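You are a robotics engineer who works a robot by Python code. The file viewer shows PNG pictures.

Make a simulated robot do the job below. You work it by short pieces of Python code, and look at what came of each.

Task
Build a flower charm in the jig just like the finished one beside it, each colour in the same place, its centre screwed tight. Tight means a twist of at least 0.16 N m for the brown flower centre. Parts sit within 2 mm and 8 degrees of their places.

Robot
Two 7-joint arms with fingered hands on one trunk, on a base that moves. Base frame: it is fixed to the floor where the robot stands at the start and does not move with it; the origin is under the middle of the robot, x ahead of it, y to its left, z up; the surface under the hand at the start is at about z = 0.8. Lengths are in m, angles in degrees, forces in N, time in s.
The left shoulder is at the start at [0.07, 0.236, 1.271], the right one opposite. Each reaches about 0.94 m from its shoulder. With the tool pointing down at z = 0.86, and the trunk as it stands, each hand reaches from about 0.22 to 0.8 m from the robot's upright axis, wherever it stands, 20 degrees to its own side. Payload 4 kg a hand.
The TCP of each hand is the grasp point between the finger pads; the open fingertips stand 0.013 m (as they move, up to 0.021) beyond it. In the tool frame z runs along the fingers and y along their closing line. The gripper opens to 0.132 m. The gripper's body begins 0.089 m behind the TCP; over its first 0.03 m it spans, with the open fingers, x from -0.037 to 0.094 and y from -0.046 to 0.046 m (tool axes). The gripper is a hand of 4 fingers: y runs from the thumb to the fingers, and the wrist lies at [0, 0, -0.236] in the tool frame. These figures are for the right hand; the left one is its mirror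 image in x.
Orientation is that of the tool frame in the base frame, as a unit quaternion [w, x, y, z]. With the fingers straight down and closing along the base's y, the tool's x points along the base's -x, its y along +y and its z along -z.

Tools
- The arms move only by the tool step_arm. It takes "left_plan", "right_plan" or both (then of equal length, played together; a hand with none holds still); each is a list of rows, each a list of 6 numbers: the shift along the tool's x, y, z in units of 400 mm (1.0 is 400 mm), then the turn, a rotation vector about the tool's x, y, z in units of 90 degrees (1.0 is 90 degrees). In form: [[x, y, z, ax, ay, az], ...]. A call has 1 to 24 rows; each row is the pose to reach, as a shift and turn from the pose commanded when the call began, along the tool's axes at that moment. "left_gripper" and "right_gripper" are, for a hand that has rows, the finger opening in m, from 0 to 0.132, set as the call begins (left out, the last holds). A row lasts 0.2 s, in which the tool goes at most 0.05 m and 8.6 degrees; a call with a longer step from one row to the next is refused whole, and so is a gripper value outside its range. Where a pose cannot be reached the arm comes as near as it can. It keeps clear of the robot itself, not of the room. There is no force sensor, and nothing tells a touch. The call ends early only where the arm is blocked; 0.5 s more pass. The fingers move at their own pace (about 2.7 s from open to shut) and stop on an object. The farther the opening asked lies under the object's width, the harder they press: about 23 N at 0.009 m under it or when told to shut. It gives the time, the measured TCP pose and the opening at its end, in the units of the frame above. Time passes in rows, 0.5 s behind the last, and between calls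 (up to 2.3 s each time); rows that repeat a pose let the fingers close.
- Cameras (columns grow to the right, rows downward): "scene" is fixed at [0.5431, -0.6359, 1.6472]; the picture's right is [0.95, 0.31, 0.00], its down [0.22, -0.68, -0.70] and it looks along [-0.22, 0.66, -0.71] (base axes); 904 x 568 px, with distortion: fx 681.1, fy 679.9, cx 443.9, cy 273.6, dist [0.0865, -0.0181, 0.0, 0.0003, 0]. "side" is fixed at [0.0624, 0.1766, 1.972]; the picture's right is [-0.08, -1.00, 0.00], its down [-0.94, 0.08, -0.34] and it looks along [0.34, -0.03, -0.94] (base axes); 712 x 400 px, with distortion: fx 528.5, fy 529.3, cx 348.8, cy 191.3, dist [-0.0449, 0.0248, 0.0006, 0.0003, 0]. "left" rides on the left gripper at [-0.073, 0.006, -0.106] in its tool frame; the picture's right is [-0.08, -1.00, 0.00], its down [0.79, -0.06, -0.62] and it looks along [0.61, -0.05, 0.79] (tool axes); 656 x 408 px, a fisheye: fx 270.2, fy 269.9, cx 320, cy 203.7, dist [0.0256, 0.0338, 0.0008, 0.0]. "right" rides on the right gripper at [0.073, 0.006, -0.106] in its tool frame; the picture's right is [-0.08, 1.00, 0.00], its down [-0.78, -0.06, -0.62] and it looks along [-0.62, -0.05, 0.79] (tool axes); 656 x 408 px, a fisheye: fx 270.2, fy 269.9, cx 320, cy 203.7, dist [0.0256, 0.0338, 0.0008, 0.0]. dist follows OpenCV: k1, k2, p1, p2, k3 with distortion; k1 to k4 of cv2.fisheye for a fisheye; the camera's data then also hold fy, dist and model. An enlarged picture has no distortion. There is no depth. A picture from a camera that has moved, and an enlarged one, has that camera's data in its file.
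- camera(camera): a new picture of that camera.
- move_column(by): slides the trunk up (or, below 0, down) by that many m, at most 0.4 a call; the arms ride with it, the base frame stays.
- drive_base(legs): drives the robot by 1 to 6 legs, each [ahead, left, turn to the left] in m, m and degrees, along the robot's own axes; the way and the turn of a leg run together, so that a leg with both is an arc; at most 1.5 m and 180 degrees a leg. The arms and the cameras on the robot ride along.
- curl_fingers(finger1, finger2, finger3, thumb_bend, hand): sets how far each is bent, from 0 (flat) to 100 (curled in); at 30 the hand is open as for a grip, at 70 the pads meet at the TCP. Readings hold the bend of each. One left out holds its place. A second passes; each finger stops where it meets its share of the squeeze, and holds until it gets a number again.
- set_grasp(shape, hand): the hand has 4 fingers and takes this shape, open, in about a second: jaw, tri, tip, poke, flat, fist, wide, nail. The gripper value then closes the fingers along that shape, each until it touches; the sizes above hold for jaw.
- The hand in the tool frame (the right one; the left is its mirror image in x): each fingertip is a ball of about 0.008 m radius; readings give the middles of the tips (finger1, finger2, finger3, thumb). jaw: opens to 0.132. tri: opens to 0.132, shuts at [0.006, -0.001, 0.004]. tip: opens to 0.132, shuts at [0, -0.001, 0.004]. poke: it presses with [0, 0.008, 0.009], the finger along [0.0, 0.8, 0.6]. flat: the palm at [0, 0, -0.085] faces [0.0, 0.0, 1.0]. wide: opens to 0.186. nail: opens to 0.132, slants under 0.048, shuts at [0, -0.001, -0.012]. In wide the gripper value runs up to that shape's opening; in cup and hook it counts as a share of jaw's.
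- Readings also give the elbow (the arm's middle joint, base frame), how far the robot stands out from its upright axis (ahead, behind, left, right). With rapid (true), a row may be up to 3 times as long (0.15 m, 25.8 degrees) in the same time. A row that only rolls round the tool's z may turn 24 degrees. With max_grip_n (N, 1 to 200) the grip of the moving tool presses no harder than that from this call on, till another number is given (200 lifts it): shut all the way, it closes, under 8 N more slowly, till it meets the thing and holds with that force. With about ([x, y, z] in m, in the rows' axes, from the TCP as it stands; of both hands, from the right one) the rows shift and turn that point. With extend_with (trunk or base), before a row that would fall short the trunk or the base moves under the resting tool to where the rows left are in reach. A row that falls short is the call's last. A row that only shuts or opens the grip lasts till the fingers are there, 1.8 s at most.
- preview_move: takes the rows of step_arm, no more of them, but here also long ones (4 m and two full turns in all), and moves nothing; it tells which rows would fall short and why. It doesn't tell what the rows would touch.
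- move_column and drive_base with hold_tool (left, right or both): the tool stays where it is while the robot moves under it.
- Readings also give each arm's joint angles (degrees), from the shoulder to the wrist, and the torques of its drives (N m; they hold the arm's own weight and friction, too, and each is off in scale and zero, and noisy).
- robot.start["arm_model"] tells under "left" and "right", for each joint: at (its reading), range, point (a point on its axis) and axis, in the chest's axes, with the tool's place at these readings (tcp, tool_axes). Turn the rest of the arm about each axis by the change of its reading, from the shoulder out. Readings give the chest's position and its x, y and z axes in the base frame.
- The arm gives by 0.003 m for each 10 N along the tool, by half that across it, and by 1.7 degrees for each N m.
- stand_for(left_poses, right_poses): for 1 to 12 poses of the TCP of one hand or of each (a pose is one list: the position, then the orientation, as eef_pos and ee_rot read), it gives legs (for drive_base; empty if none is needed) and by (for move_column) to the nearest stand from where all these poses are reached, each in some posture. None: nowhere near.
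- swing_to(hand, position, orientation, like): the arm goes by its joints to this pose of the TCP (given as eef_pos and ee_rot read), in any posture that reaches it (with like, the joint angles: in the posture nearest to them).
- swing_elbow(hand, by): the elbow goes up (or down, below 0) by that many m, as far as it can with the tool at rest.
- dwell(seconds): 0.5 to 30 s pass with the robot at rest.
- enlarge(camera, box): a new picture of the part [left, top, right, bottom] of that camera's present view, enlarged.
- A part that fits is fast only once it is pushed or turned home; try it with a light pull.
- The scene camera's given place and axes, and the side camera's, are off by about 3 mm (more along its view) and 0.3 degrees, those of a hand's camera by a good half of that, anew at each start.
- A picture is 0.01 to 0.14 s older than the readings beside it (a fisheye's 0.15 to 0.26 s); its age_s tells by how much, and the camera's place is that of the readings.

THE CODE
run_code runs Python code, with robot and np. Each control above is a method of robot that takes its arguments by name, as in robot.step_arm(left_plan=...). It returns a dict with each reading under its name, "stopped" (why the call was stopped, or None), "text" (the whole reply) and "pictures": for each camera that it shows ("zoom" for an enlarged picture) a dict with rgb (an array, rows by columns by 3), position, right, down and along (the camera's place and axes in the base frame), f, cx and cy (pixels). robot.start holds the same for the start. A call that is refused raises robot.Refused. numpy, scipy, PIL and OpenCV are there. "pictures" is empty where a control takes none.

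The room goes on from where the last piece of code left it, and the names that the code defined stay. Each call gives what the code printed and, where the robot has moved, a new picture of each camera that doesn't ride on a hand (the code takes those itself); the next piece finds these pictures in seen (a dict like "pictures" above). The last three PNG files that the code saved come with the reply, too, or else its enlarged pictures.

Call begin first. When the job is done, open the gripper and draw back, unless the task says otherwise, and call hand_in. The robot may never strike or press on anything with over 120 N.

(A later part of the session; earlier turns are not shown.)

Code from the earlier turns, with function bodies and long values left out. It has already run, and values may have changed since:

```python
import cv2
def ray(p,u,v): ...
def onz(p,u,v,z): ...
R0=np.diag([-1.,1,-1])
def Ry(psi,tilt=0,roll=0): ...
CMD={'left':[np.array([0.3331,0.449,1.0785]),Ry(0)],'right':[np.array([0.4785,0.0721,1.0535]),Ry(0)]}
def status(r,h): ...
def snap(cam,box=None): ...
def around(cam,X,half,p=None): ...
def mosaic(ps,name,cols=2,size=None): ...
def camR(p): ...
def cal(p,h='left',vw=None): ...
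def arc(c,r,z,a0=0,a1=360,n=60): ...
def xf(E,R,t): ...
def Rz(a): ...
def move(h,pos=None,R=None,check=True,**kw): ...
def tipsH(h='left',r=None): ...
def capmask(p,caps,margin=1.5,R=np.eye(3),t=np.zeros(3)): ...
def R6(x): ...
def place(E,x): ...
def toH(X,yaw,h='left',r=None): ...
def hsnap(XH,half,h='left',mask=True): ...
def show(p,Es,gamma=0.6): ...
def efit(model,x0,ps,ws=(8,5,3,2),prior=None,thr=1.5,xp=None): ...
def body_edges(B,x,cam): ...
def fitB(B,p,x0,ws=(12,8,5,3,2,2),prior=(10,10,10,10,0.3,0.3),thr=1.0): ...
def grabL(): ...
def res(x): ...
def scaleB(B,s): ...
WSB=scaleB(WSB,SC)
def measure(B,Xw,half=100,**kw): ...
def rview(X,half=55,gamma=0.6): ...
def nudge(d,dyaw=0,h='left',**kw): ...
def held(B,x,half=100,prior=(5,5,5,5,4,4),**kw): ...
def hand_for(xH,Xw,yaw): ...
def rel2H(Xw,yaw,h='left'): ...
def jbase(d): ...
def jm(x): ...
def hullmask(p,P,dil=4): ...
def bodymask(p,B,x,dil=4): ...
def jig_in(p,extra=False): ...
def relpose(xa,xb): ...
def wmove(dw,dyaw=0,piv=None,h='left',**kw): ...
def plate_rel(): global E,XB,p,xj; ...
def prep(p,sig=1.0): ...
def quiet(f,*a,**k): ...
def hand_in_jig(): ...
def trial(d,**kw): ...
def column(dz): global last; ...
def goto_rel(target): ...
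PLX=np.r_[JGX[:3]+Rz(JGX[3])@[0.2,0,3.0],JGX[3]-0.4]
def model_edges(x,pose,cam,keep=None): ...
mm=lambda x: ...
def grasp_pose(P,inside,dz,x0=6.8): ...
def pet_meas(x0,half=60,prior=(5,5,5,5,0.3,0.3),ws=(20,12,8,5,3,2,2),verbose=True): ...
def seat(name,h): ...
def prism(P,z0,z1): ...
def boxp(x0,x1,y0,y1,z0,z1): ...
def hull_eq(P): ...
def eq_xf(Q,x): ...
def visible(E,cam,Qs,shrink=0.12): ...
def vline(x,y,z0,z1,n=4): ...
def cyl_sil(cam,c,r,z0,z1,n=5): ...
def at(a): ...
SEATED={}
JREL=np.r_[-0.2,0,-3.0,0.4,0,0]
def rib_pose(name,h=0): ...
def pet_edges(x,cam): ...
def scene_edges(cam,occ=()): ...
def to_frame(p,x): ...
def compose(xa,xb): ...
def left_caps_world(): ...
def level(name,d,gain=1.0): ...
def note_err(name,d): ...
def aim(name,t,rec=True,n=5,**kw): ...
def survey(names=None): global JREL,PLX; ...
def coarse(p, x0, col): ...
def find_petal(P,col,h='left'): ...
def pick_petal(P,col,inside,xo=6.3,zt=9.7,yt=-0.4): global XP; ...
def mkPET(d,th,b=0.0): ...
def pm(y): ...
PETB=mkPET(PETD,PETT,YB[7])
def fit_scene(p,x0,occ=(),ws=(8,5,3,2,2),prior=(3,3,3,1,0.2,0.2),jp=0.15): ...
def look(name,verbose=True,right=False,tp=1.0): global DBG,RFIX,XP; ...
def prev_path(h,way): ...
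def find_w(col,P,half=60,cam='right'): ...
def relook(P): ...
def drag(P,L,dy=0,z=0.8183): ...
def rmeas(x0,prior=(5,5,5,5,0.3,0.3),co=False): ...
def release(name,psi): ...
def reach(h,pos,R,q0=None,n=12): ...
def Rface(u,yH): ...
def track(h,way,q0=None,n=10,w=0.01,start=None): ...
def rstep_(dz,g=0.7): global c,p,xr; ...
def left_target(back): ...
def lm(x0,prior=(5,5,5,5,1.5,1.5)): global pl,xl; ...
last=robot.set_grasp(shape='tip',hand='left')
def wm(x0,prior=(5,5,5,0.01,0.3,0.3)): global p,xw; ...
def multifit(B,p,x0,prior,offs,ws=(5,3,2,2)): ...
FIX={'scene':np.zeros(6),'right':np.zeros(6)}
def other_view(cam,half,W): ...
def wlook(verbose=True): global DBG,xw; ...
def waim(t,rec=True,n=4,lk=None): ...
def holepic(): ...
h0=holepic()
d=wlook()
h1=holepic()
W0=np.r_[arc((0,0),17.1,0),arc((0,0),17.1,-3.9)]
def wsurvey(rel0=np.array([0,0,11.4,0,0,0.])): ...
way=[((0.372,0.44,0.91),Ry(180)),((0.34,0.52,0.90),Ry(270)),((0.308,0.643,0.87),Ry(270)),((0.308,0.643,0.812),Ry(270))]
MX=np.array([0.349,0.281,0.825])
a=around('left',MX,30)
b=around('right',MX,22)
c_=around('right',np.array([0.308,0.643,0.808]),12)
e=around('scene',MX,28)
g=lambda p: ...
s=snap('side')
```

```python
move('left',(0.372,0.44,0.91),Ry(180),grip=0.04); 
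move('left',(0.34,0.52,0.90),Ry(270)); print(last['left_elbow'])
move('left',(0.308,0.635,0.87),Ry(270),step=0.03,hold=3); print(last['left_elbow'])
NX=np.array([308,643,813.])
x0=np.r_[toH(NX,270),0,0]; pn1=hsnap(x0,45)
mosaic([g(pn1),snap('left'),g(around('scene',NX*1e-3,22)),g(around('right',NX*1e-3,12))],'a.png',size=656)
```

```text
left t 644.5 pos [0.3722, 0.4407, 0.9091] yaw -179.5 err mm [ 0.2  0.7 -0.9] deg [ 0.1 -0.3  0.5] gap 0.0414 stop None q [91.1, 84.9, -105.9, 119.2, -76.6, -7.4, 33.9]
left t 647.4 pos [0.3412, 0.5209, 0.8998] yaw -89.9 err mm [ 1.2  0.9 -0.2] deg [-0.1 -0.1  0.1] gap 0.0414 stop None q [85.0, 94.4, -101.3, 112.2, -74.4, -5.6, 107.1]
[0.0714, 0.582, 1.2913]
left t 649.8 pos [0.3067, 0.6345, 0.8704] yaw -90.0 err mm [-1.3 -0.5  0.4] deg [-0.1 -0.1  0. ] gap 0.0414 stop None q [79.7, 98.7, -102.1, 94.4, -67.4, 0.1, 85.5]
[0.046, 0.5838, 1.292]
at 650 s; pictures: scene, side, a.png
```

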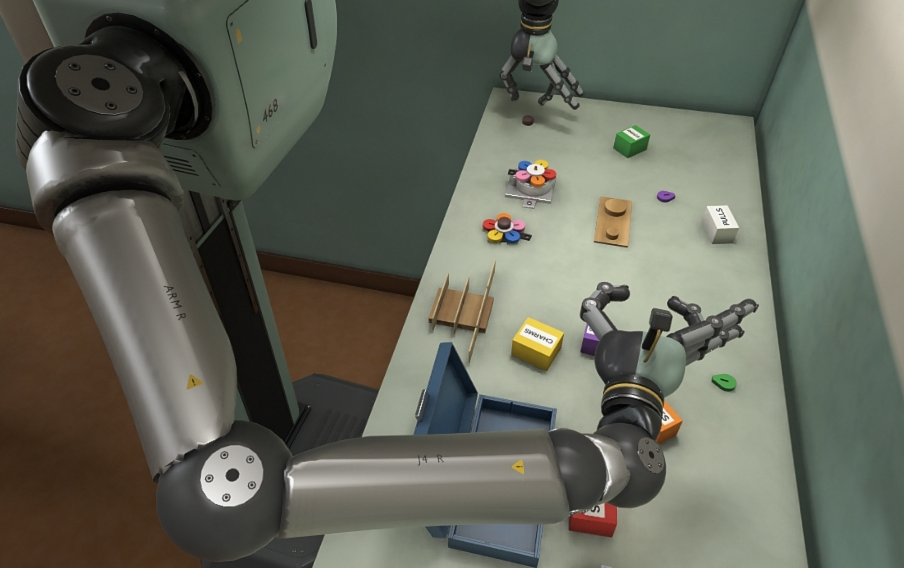

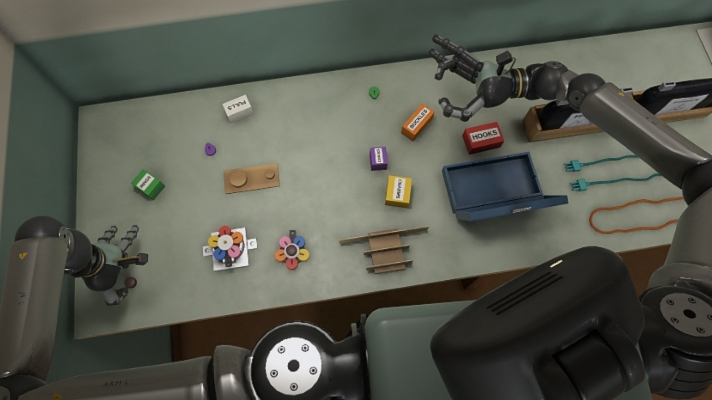

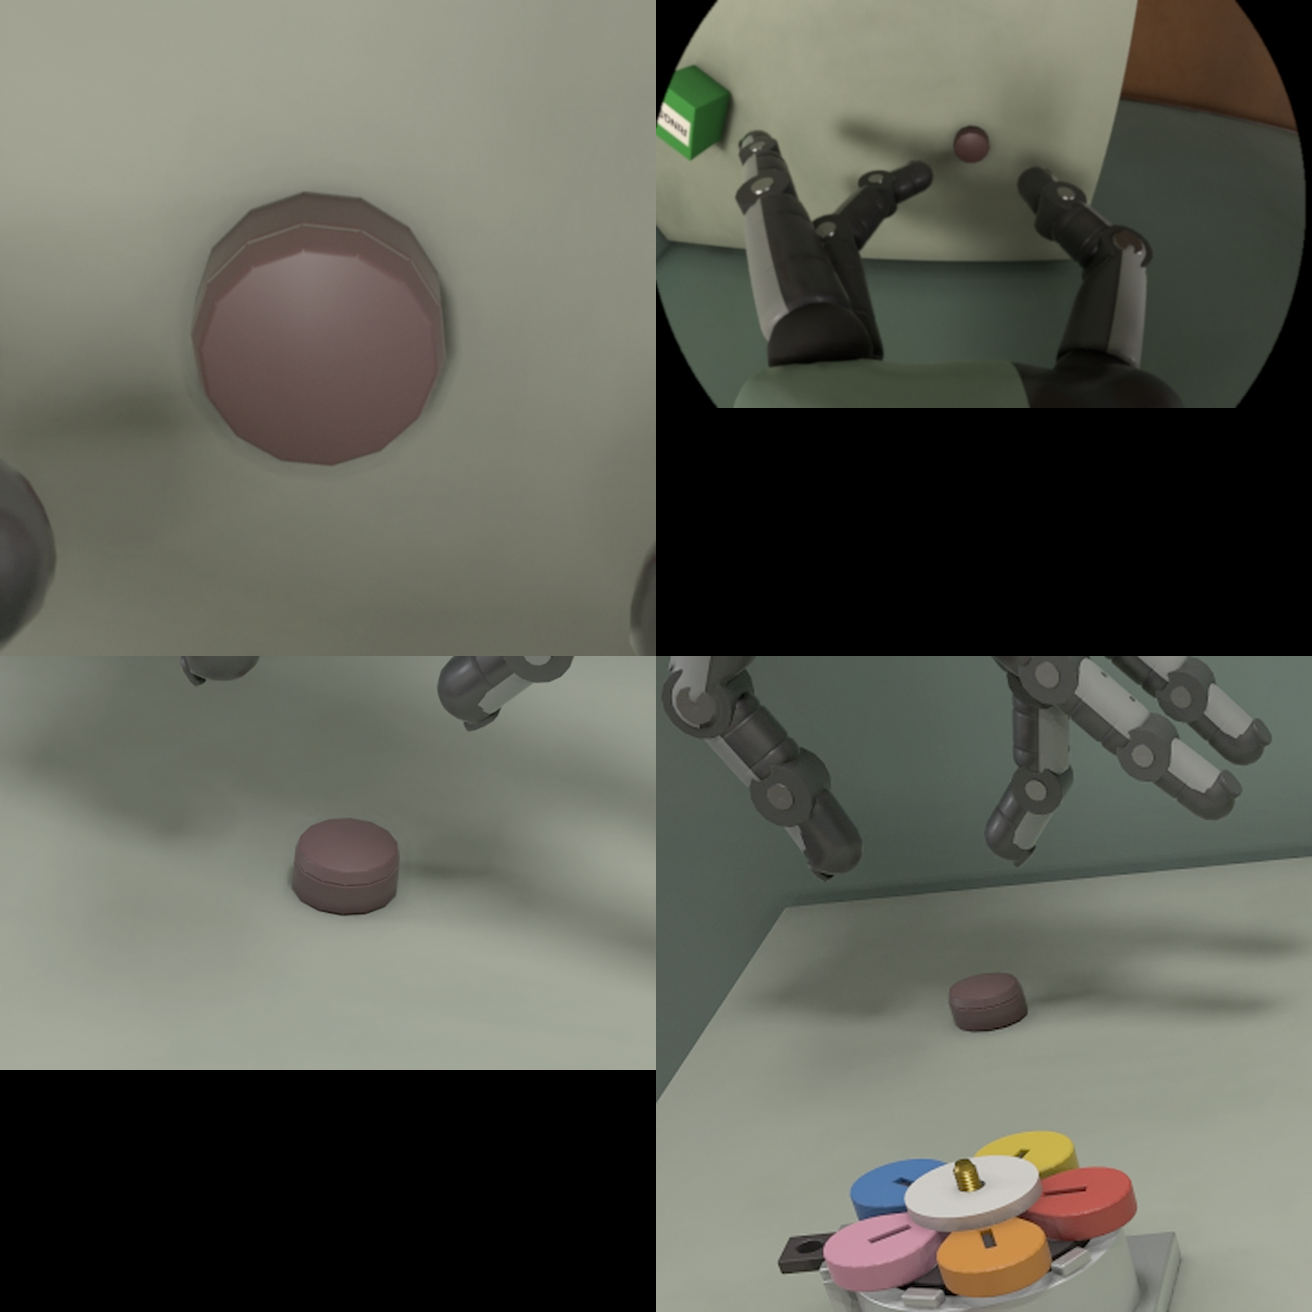

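```python
def polyring(R,z,n=14,k=4):
    E=[];N=[]
    for i in range(n):
        a0,a1=np.radians([(i-0.5)*360/n,(i+0.5)*360/n]); A=R*np.array([np.cos(a0),np.sin(a0)]); B=R*np.array([np.cos(a1),np.sin(a1)]); t=(B-A)/np.linalg.norm(B-A)
        for s in (np.arange(k)+0.5)/k: E.append(np.r_[A+(B-A)*s,z,t,0]); N.append([np.cos((a0+a1)/2),np.sin((a0+a1)/2),0])
    return np.array(E),np.array(N)
def nut_sel(x,cam):
    c=R6(x).T@(np.array(cam)*1000-x[:3]); E,N=polyring(12.3,0); f=((c-E[:,:3])*N).sum(1)/np.linalg.norm(c-E[:,:3],axis=1); return f>0.06,f<-0.25
def nut_local(par,sel):
    R1,h1,R2,h2=par; near,far=sel
    return np.r_[polyring(R1,0)[0][near],polyring(R1,h1)[0][~far],polyring(R2,h2)[0][far]]
def nut_edges(x,cam,par=None): return place(nut_local(NP_ if par is None else par,nut_sel(x,cam)),x)
NP_=np.array([12.3,8.2,11.3,12.8])
def blobc(p):
    a=p['rgb'].astype(float); m=((a[...,0]>1.15*a[...,1])&(a[...,0]>20)&~p.get('mask',np.zeros(a.shape[:2],bool))).astype(np.uint8); m=cv2.morphologyEx(m,cv2.MORPH_CLOSE,np.ones((7,7),np.uint8))
    n,lab,st,c=cv2.connectedComponentsWithStats(m); i=1+np.argmax(st[1:,4]); return c[i]
views=[(pn1,np.array(last['left_eef_pos'])*1000,CMD['left'][1]@R0)]
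u,v=blobc(pn1); o,dd=ray(pn1,u,v); zH=807-last['left_eef_pos'][2]*1000; cH=o*1000+dd*(zH-o[2]*1000)/dd[2]; NW=views[0][1]+views[0][2]@cH; print(cH,NW)
for z in (0.845,0.828):
    move('left',(NW[0]*1e-3,NW[1]*1e-3,z),Ry(270),hold=3,step=0.01)
    p=hsnap(toH(NW,270),50); views.append((p,np.array(last['left_eef_pos'])*1000,CMD['left'][1]@R0))
# joint fit
def toW(p,t,R):
    q={k:v for k,v in p.items() if k!='_g'}; q['position']=R@p['position']+t*1e-3; q['right'],q['down'],q['along']=(R@camR(p)).T; return q
ps=[toW(*v) for v in views]
best=None
for yaw in np.arange(0,25.7,5):
    y=np.r_[NW[:2],800.5,yaw,NP_,np.zeros(6)]; y0=y.copy()
    def xs_(y,i): return np.r_[y[:3]+(y[8+3*i:11+3*i] if i<2 else 0),y[3],0,0]
    for w in (16,10,6,4,2,2):
        sel=[nut_sel(xs_(y,i),ps[i]['position']) for i in range(3)]
        y,info=efit(lambda y:[place(nut_local(y[4:8],sel[i]),xs_(y,i)) for i in range(3)],y,ps,ws=(w,),prior=[3,3,2,10,.5,1,.5,1]+[0.4]*6,thr=1.0,xp=y0)
    print(yaw,np.round(y,2),info['inl'],info['n'],info['med'])
    if best is None or info['inl']>best[0]: best=(info['inl'],y)
y=best[1]
mosaic([show(ps[i],[nut_edges(xs_(y,i),ps[i]['position'],y[4:8])]) for i in range(3)]+[g(ps[2])],'a.png',size=656)
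```

```text
[ -9.8854   2.416  -63.4   ] [309.116  644.3854 807.    ]
left t 651.1 pos [0.3082, 0.6451, 0.8457] yaw -90.0 err mm [-0.9  0.7  0.7] deg [-0.1 -0.1  0. ] gap 0.0414 stop None q [77.4, 96.5, -104.6, 90.5, -62.6, 1.4, 84.1]
left t 652.2 pos [0.3085, 0.6468, 0.8288] yaw -90.0 err mm [-0.6  2.4  0.8] deg [-0.1 -0.1  0. ] gap 0.0414 stop None q [75.7, 94.8, -106.3, 88.9, -59.3, 1.9, 84.4]
0.0 [308.95 645.59 801.87   8.71  12.56   7.93  11.48  11.49   0.19  -0.84  -0.19   0.93  -0.64  -0.36] 191 240 0.49
5.0 [308.9  645.99 801.32  10.46  12.65   7.79  11.55  11.36   0.22  -0.97  -0.1    0.97  -0.71  -0.38] 221 238 0.2
10.0 [308.9  645.99 801.32  10.47  12.65   7.79  11.55  11.36   0.22  -0.97  -0.1    0.97  -0.71  -0.38] 221 238 0.21
15.0 [308.9  645.99 801.32  10.49  12.65   7.79  11.55  11.36   0.22  -0.97  -0.1    0.97  -0.71  -0.38] 221 238 0.21
20.0 [308.9  645.98 801.33  10.5   12.65   7.79  11.55  11.36   0.22  -0.97  -0.1    0.97  -0.71  -0.38] 222 238 0.21
25.0 [308.98 645.42 802.11  32.33  12.52   8.15  11.36  11.69   0.15  -0.74  -0.23   0.85  -0.59  -0.33] 147 237 0.74
at 652 s; pictures: scene, side, a.png
```

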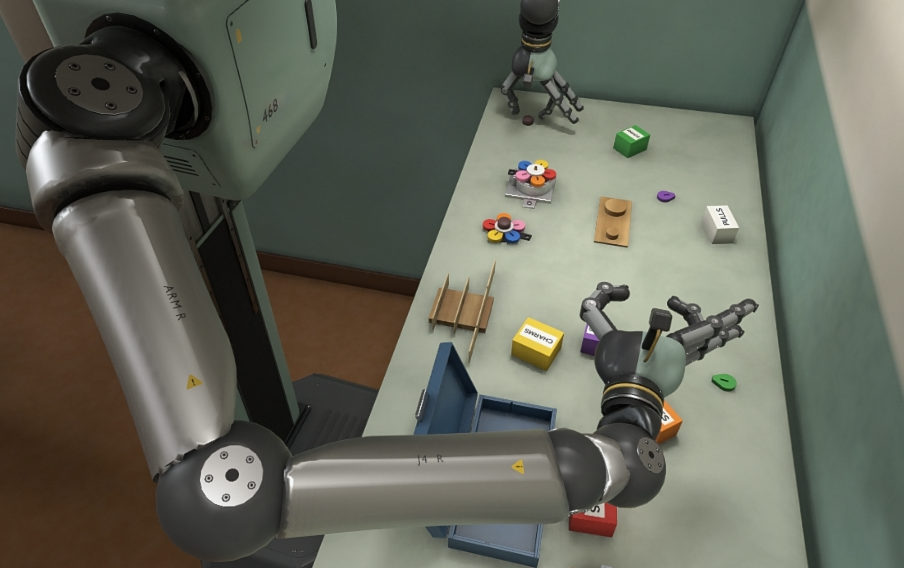

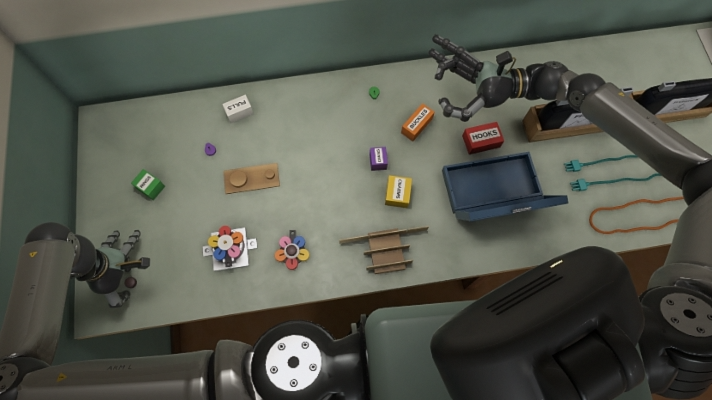

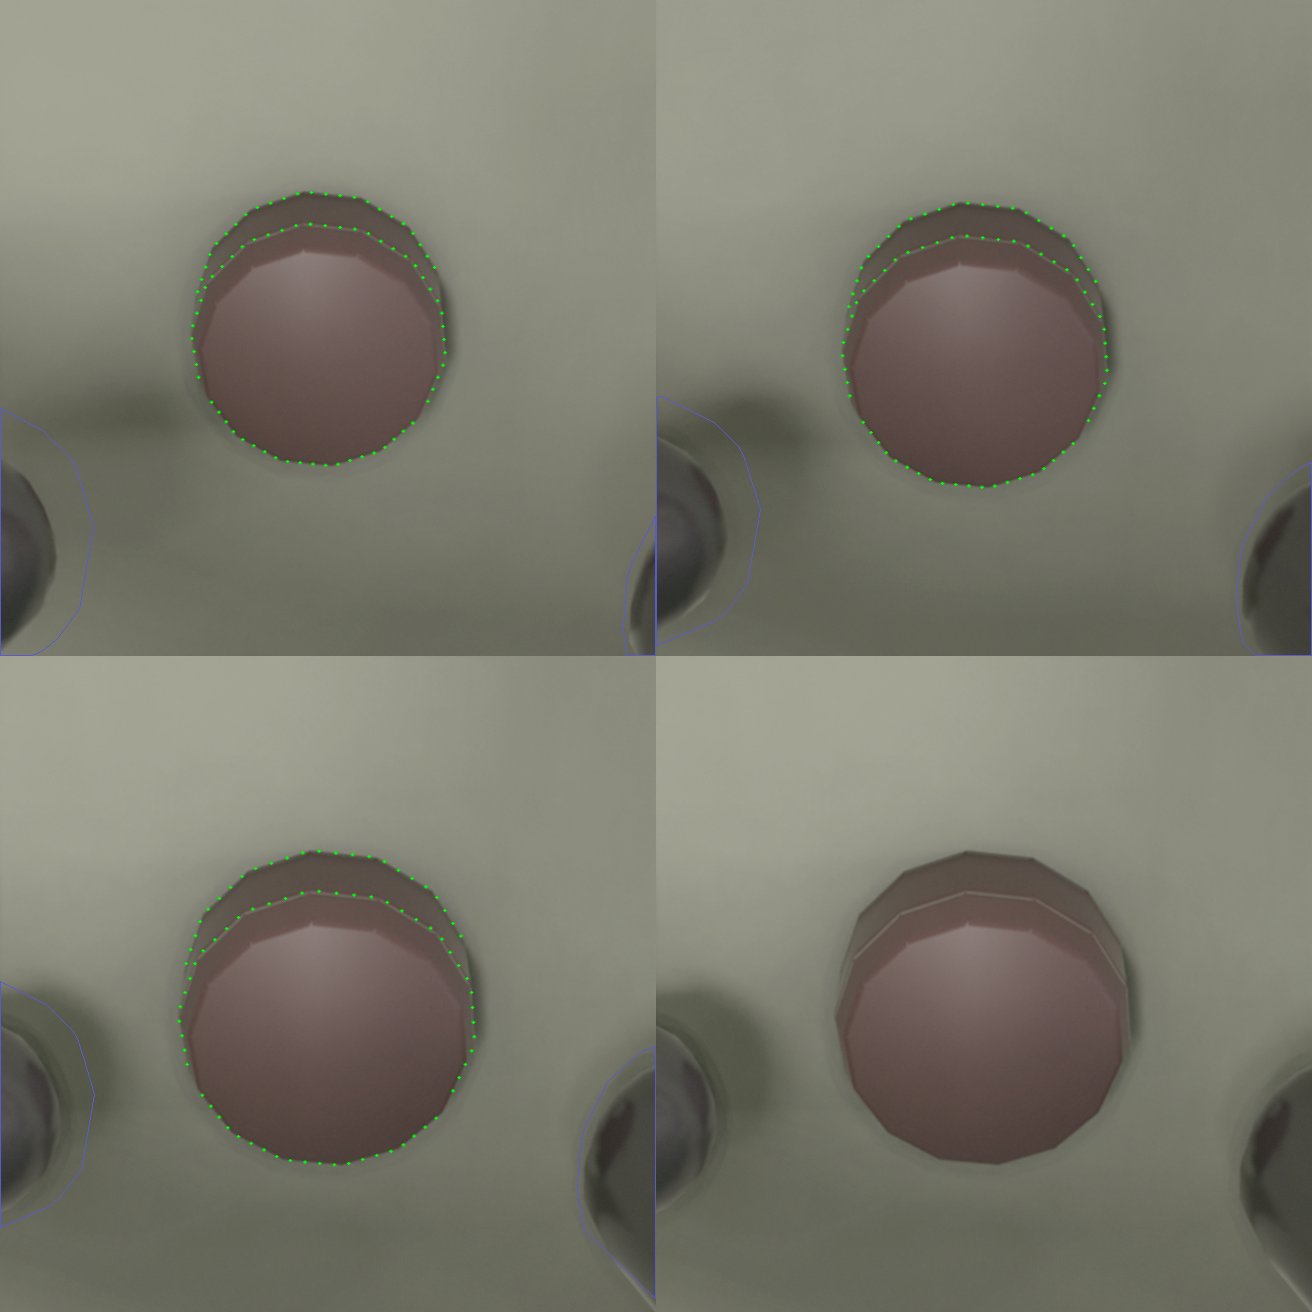

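```python
NP_=np.array([12.63,7.8,11.53,11.35])
def nfit(ps,x0,ws=(16,10,6,4,2,2),prior=(3,3,3,6,0.3,0.3)):
    x=np.array(x0,float); xp=x.copy(); ps=[ps] if isinstance(ps,dict) else ps
    for w in ws:
        L=[nut_local(NP_,nut_sel(x,q['position'])) for q in ps]
        x,info=efit(lambda y:[place(E,y) for E in L],x,ps,ws=(w,),prior=prior,thr=1.0,xp=xp)
    return x,info
def nm(x0,prior=(3,3,3,6,0.3,0.3),wide=True,verbose=True):
    global xn,pn
    x0=np.array(x0,float); pn=hsnap(x0+[0,0,6,0,0,0],55); best=None
    for dx in ((-2,-1,0,1,2) if wide else (0,)):
        for dyaw in ((0,-8,8) if wide else (0,)):
            x,info=nfit(pn,x0+[dx,0,0,dyaw,0,0],prior=prior,ws=(14,8,5,3,2,2) if wide else (6,4,2,2)); s=info['inl']-10*info['med']
            if best is None or s>best[0]: best=(s,x,info)
    xn=best[1]
    if verbose: print('nut',np.round(xn,2),best[2]['inl'],best[2]['n'],best[2]['med'])
    return xn
def wrap14(a): return (a+180/14)%(360/14)-180/14
xn=np.r_[toH(y[:3],y[3]),0,0]; xn[3]=90+wrap14(xn[3]-90); nm(xn)
TN=np.array([0,-0.2,-12.9]); dyaw=wrap14(xn[3]-90)
nudge(xn[:3]-TN+[0,0,5],dyaw,grip=0.038); nm(np.r_[TN-[0,0,5],90,0,0])
nudge((xn[:3]-TN)*[0.6,0.6,1]); nm(np.r_[TN,xn[3:]])
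for k in range(3):
    e=xn[:3]-TN
    if abs(e[0])<0.45 and abs(e[1])<1.0 and abs(e[2])<0.6: break
    nudge(0.6*e); nm(np.r_[TN,xn[3:]])
print(tipsH()); status(last,'left')
i0=show(pn,[nut_edges(xn,pn['position'])])
move('left',grip=0.0,max_grip_n=6,hold=10); nm(xn,prior=(3,3,3,6,4,4)); print(tipsH())
nudge([0,0,12],step=0.003,hold=4); nm(xn,prior=(3,3,3,6,4,4)); print(last['left_finger_gap'])
mosaic([i0,show(pn,[nut_edges(xn,pn['position'])]),g(around('scene',NW*1e-3,25))],'a.png',size=656)
```

```text
nut [  0.81   0.39 -27.48 100.34   0.02  -0.01] 76 80 0.11
nut [ -1.22  -0.06 -16.78  90.11  -0.13   0.03] 73 80 0.29
nut [ -0.68  -0.54 -13.87  90.25  -0.25   0.04] 72 78 0.24
nut [ -0.67  -0.54 -13.66  90.22  -0.34   0.04] 72 79 0.2
nut [ -0.68  -0.51 -13.78  90.19  -0.39   0.07] 72 78 0.22
nut [ -0.67   0.41 -14.26  90.28  -0.45   0.08] 72 78 0.21
[[ 23.7  96.7   8.2]
 [  0.4  27.   -5.6]
 [-23.1 103.1  13.2]
 [  0.1 -27.6  -4.2]]
left t 657.9 pos [0.309, 0.6454, 0.8146] yaw -79.4 err mm [ 0.1 -0.   1.6] deg [ 0.  -0.   0.2] gap 0.0358 stop None q [74.1, 93.4, -107.4, 88.0, -56.7, 1.9, 95.7]
left t 660.2 pos [0.308, 0.6458, 0.8146] yaw -79.3 err mm [-0.9  0.4  1.6] deg [0.1 0.2 0.4] gap 0.0213 stop None q [74.1, 93.4, -107.5, 88.0, -56.7, 1.9, 95.7]
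nut [ -0.96  -2.3  -13.69  90.3   -0.53   0.04] 59 60 0.11
[[ 22.9  86.5  -1.3]
 [ -0.1  15.4  -4.8]
 [-23.4  83.3  -2.2]
 [  0.2 -22.6  -2.6]]
nut [ -0.78  -2.14 -13.85  90.18  -0.72   0.86] 53 59 0.1
0.0213
at 662 s; pictures: scene, side, a.png
```

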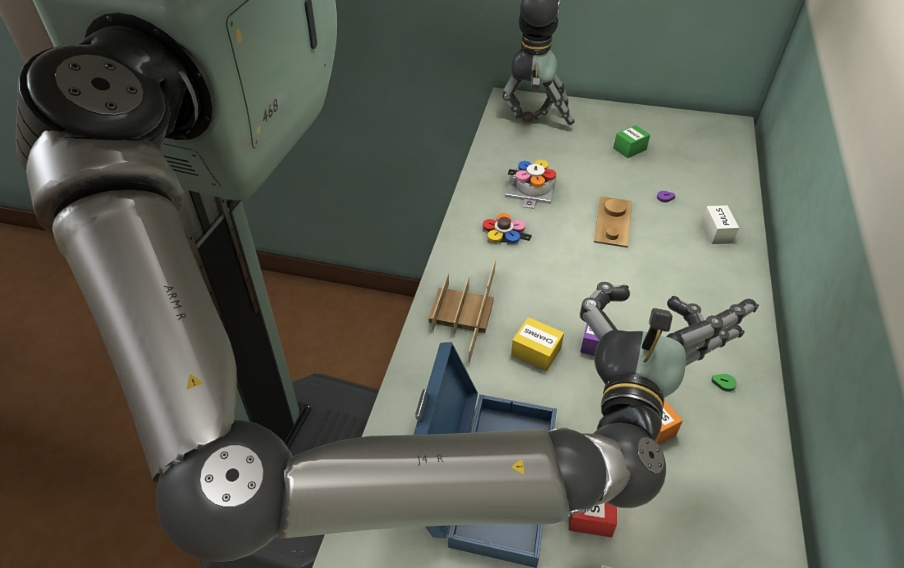

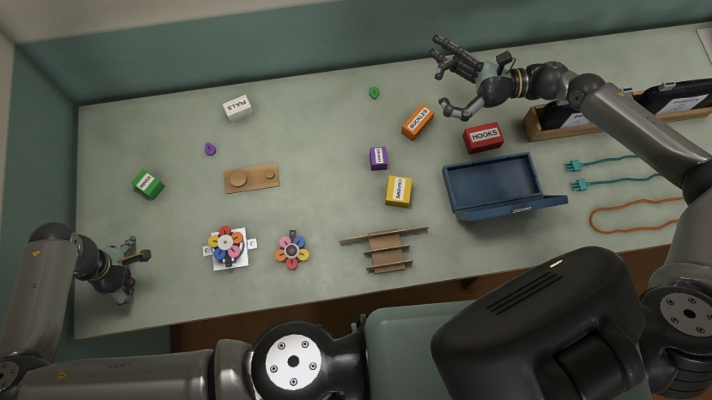

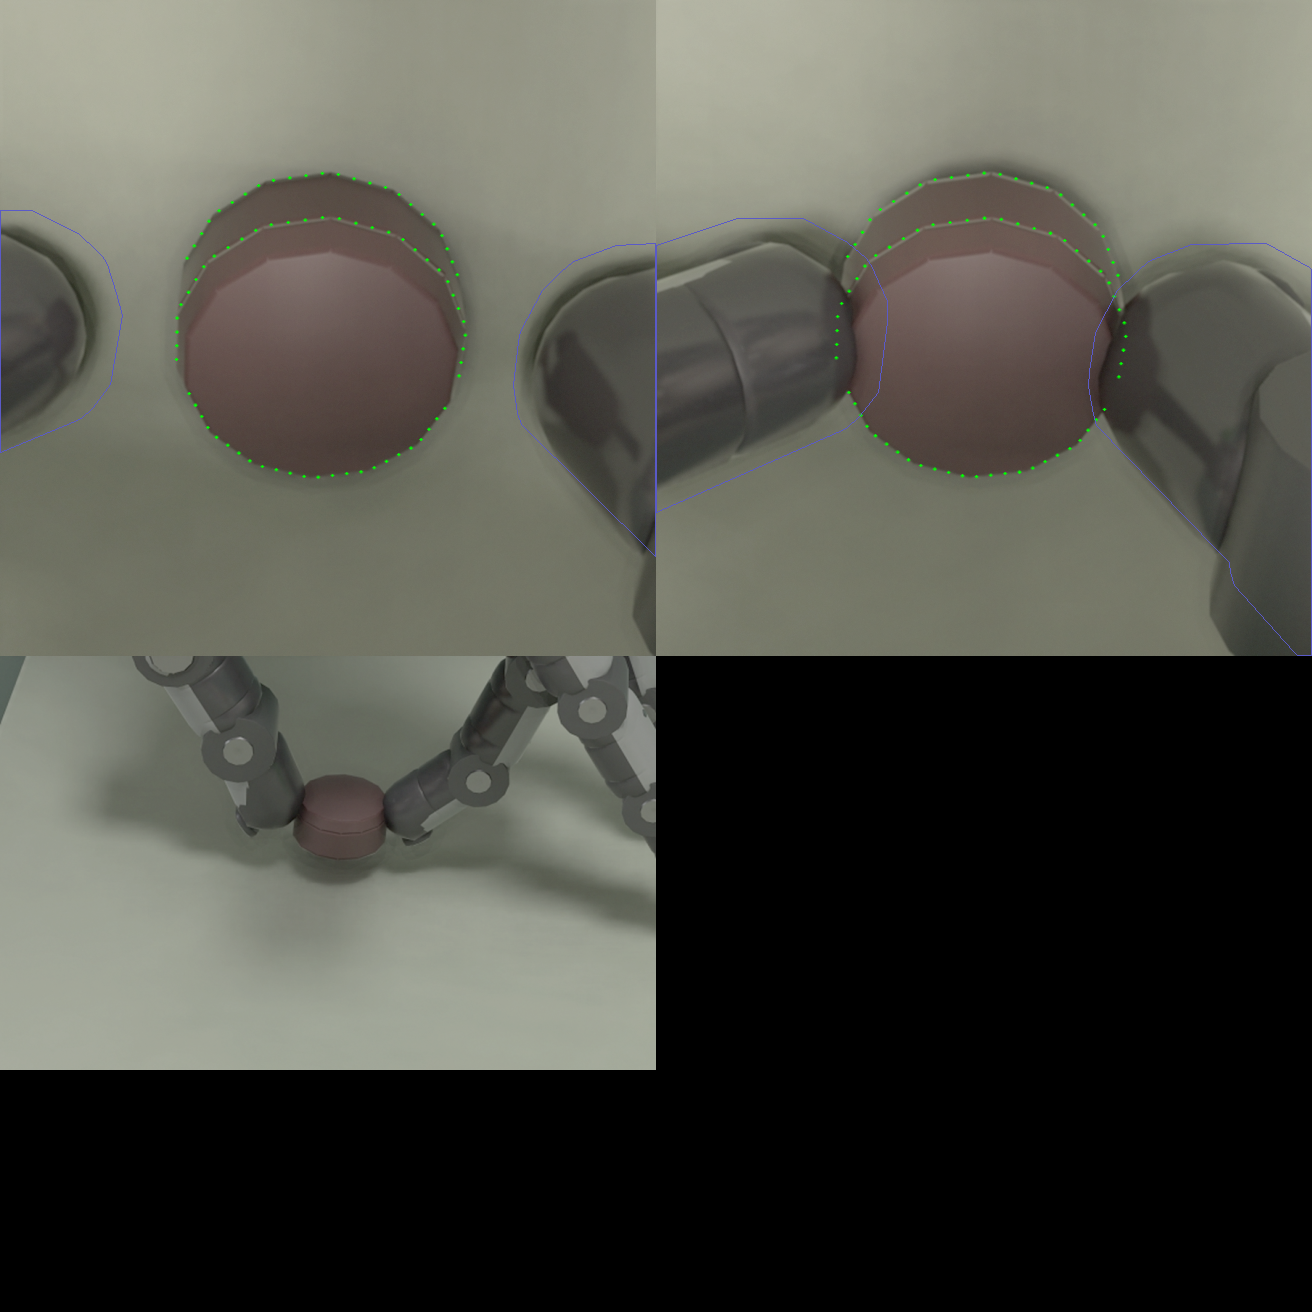

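```python
WREL=np.array([-0.2,-0.2,11.5,0,0,0.])
N0=np.r_[arc((0,0),12.7,0,n=24),arc((0,0),12.7,7.8,n=24),arc((0,0),11.6,11.4,n=24)]
def other_view(cam,half,Ws):
    pr=around(cam,PLX[:3]*1e-3+[0,0,0.004]+FIX[cam][:3]*1e-3,half)
    if cam=='right': pr=cal(pr,'right')
    caps,Rh,t=left_caps_world(); T=tipsH(); caps=caps+[(T[i],np.array([T[i][0],45,70]),11) for i in (0,2)]
    x0=np.r_[PLX,0,0]+FIX[cam]; m0=capmask(pr,caps,2.0,Rh,t+FIX[cam][:3]+[0,0,1.5])
    pr['mask']=m0.copy()
    for W in (Ws if isinstance(Ws,list) else [Ws]): pr['mask']|=hullmask(pr,place(W,x0),5)
    x,i2,E=fit_scene(pr,x0,ws=(16,12,8,5,3,2,2),prior=(2,2,2,1.0,0.2,0.2),jp=0.3); FIX[cam]=x[:6]-np.r_[PLX,0,0]
    q=to_frame(pr,x[:6]); q['mask']=m0; q.pop('_g',None); i2['jig']=x[6:]
    return q,xf(E-np.r_[x[:3],0,0,0],R6(x[:6]).T,0),i2
def nlook(verbose=True,wide=False):
    global xn,DBG,NREL
    xs0=rel2H(PLX[:3],PLX[3])+[0,0,-2,0,0,0]; pw=hsnap(xs0,118)
    nm(xn,prior=(1,1,1,5,2,2),wide=wide,verbose=False); pt=pn
    pw['mask']=pw['mask']|hullmask(pw,place(N0,xn),4)|hullmask(pw,place(place(W0,WREL),xs0),10)
    xs,i1,Es=fit_scene(pw,xs0,ws=(14,10,8,5,3,2,2),jp=0.5)
    rel=relpose(xn,xs[:6]); rel1=rel.copy(); Ws=[place(W0,WREL),place(N0,rel)]
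    qs,E1,j1=other_view('scene',32,Ws); qr,E2,j2=other_view('right',32,Ws)
    ql=to_frame(pt,xs[:6])
    rel,i3=nfit([ql,qs,qr],rel,ws=(8,6,4,3,2,2),prior=(3,3,3,2,1,1)); NREL=rel
    def out(rel): return np.r_[Rz(PLX[3])@rel[:3],np.degrees((Rz(PLX[3])@R6(rel)[:,2])[:2])]
    DBG=dict(ims=[show(pw,[Es,nut_edges(xn,pw['position'])]),show(qr,[E2,nut_edges(rel,qr['position'])]),g(qr),show(qs,[E1,nut_edges(rel,qs['position'])])],xs=xs,raw=[pt,qr,qs])
    if verbose: print('left',np.round(out(rel1),2),'joint',np.round(out(rel),2),'yaw %.1f'%rel[3],'| inl',i1['inl'],j1['inl'],j2['inl'],i3['inl'],i3['n'],'xn',np.round(xn,1),'jig',np.round(JREL[[0,1,3]]+xs[6:],1))
    return out(rel)
move('left',CMD['left'][0]+[0,0,0.072],step=0.012,verbose=False)
Rn=Ry(292); Rh=Rn@R0
pos=(PLX[:3]+[0,0,19.4+10-2]-Rh@xn[:3])*1e-3
move('left',pos+[0,0,0.015],Rn,step=0.025,verbose=False); move('left',pos,Rn,step=0.006,hold=3)
d=nlook(); mosaic(DBG['ims'],'a.png',size=656)
```

```text
left t 667.6 pos [0.376, 0.4222, 0.8774] yaw -67.8 err mm [ 1.2 -0.1 -0.3] deg [-0.1 -0.1  0.2] gap 0.0203 stop None q [75.3, 81.3, -94.8, 117.6, -73.5, -11.0, 147.0]
left [ 0.04 -1.39 27.53  0.51  0.26] joint [ 0.12 -1.52 27.66  0.33  0.52] yaw -162.3 | inl 262 253 225 120 163 xn [ -1.2  -2.1 -14.5  90.4  -0.1   0.6] jig [-0.1  0.8 -0.6]
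at 668 s; pictures: scene, side, a.png
```

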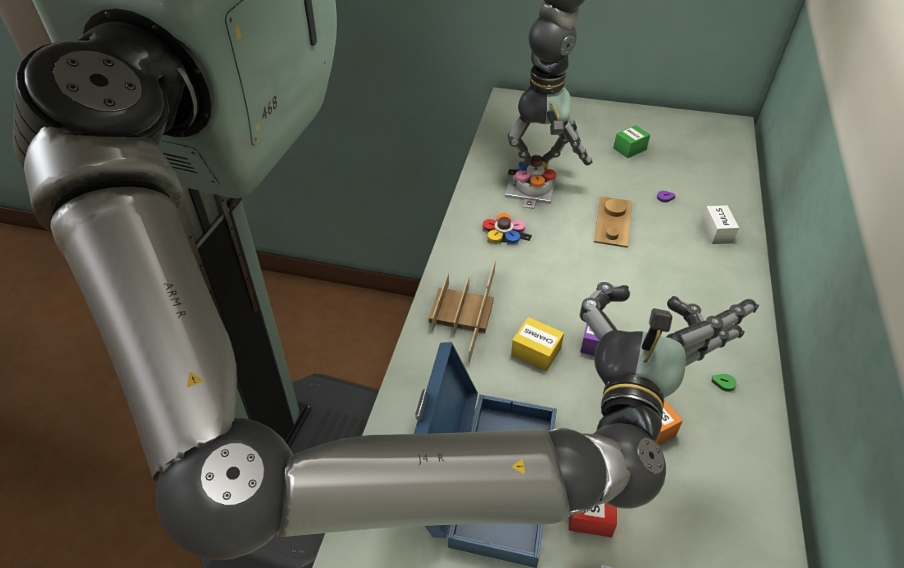

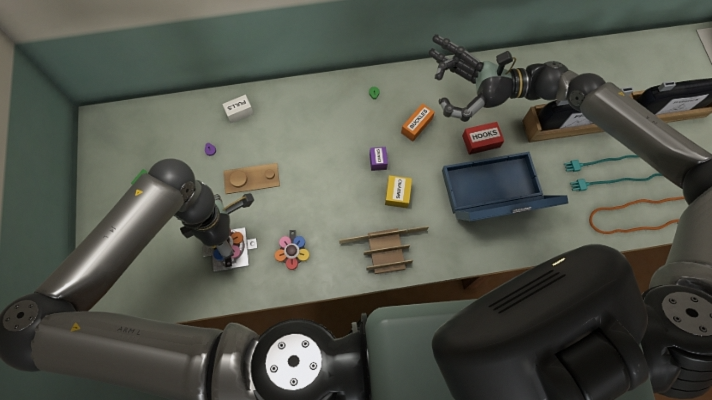

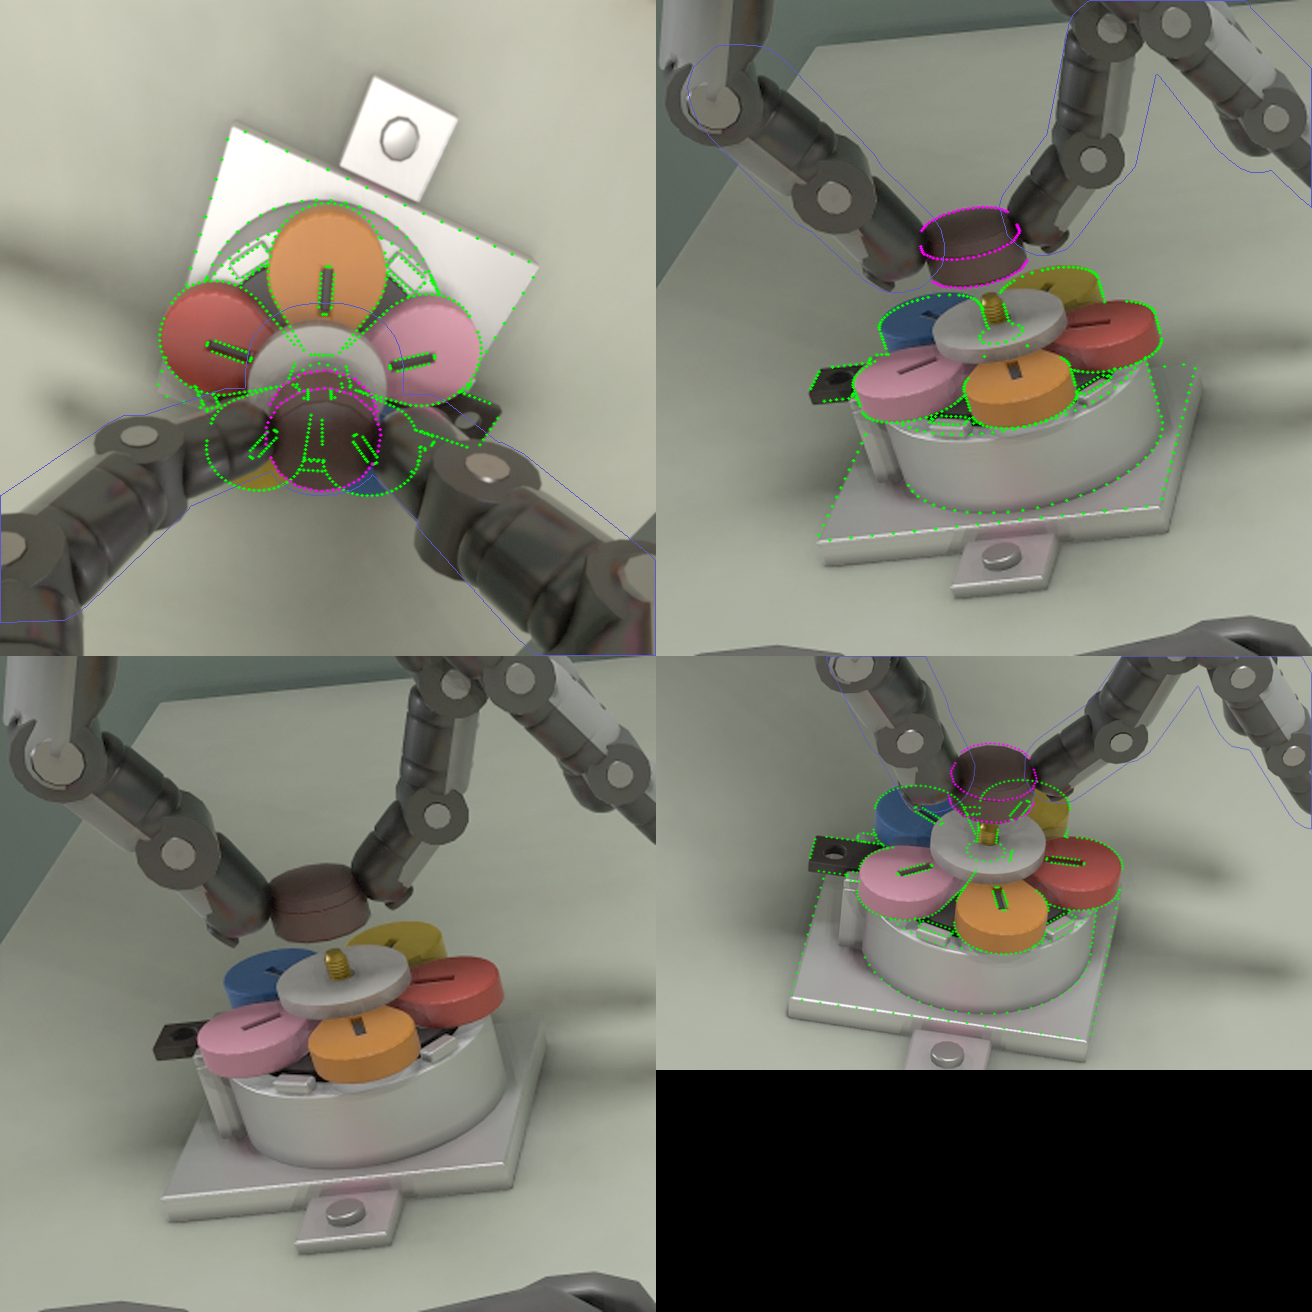

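```python
EW=[d[:3]-CMD['left'][0]*1000]
d=waim([0,0,21.5],lk=nlook)
if max(abs(d[0]),abs(d[1]))>0.6: d=waim([0,0,20.3],lk=nlook)
print(last['left_finger_gap'])
mosaic(DBG['ims'],'a.png',size=656)
```

```text
[0, 0, 21.5] -> left [-0.34  0.61 21.44  0.56  0.51] joint [-0.15  0.28 22.01 -0.47  0.96] yaw -161.6 | inl 249 246 217 123 167 xn [ -1.7  -2.4 -15.2  91.1  -0.3   0.8] jig [-0.1  0.7 -0.6]
0.0201
at 669 s; pictures: scene, side, a.png
```

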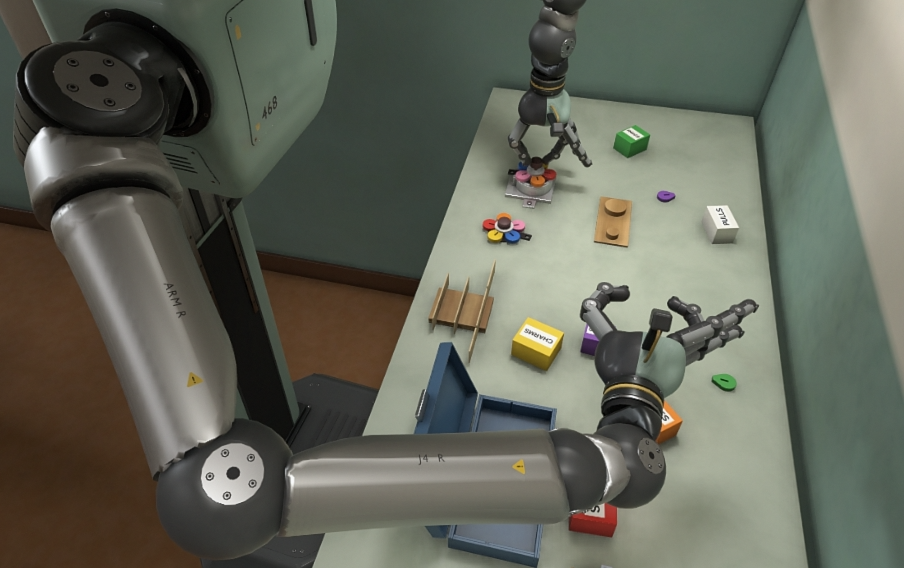

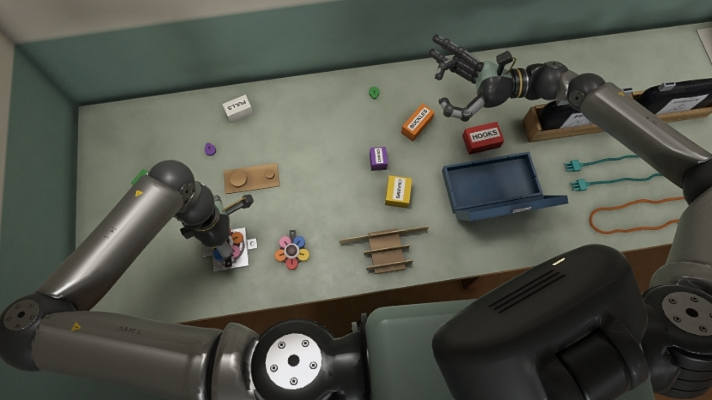

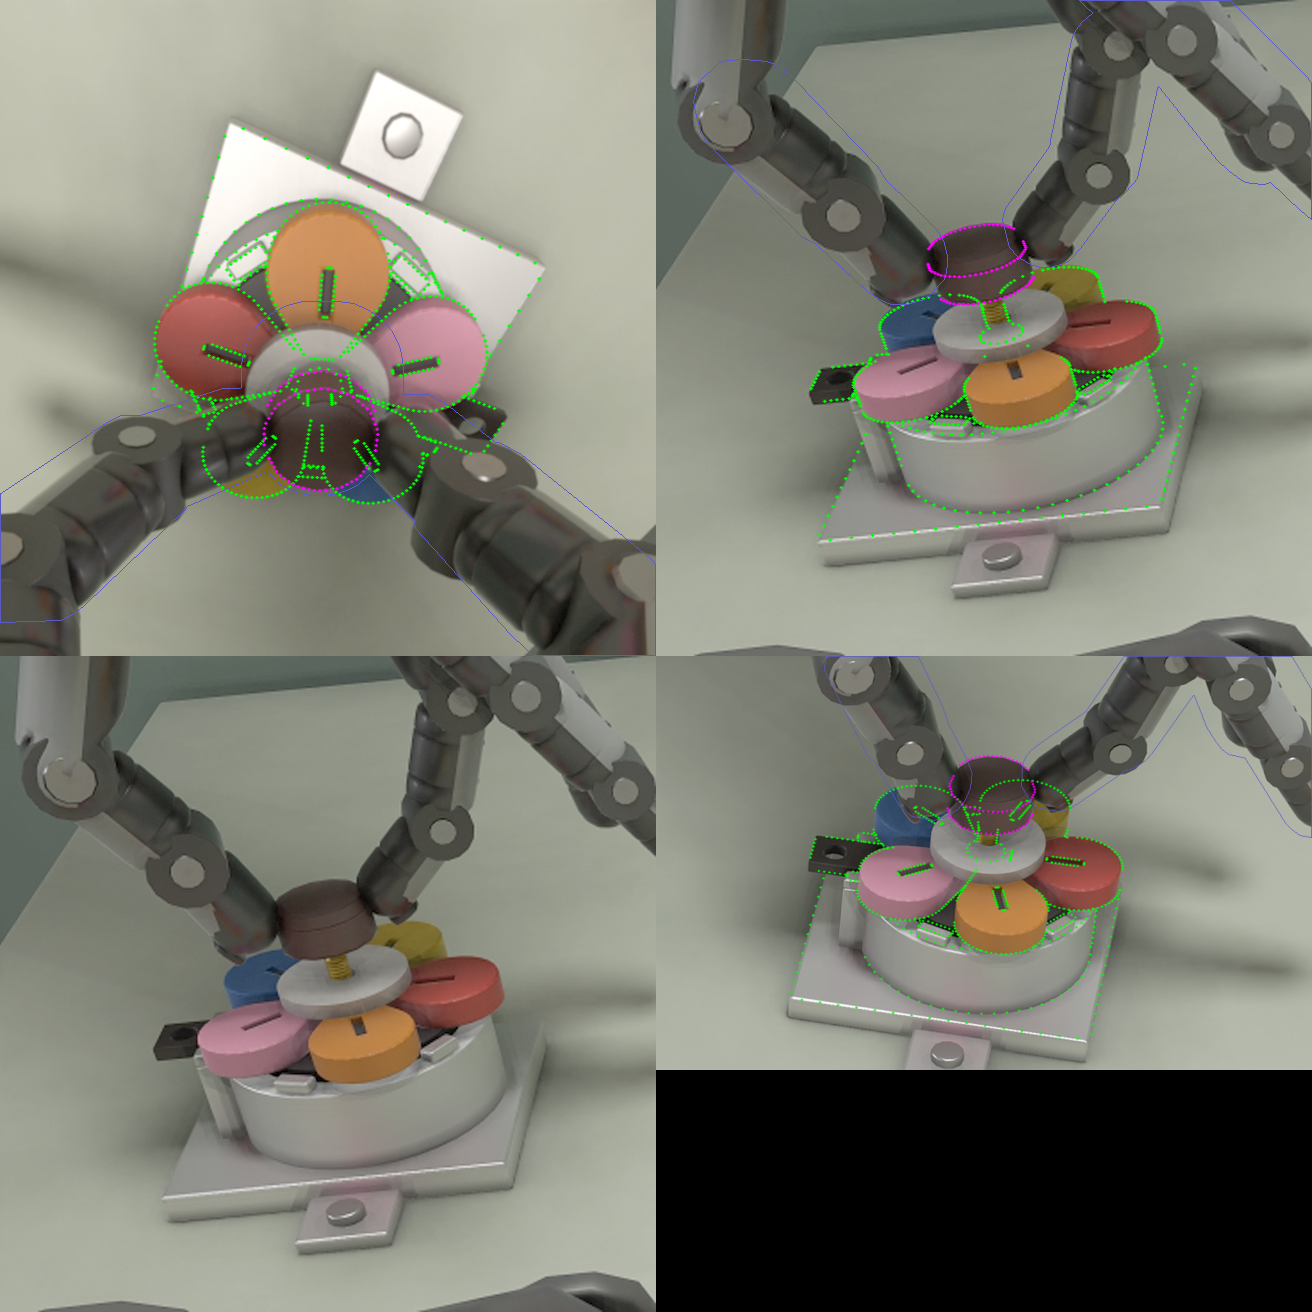

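```python
wmove([0,-0.1,-3.0]); d=nlook(); print(CMD['left'][0]*1000,last['left_eef_pos'],last['left_finger_gap'],last['left_joint torques'])
wmove([-0.5*d[0],-0.5*d[1],-1.5]); d=nlook(); print(CMD['left'][0]*1000,last['left_eef_pos'],last['left_finger_gap'],last['left_joint torques'])
mosaic(DBG['ims'],'a.png',size=656)
```

```text
left [-1.13 -0.06 17.73  0.69  0.32] joint [-0.91 -0.48 18.52 -0.33  0.74] yaw -161.6 | inl 261 251 226 121 165 xn [ -1.8  -2.4 -15.4  91.1  -0.    0.8] jig [-0.   0.8 -0.6]
[374.6583 423.7608 868.5232] [0.3743, 0.4233, 0.869] 0.0201 [9.71, 4.02, 10.09, -0.73, -0.01, -0.06, 0.01]
left [-0.18  0.56 16.62  0.71  0.19] joint [ 0.06  0.04 17.57 -0.23  0.74] yaw -161.5 | inl 261 253 227 120 165 xn [ -1.8  -2.4 -15.4  91.1   0.1   0.8] jig [-0.1  0.8 -0.6]
[375.1143 424.0027 867.0232] [0.3763, 0.4234, 0.8669] 0.0201 [9.83, 3.95, 10.11, -0.73, -0.04, -0.06, -0.01]
at 671 s; pictures: scene, side, a.png
```

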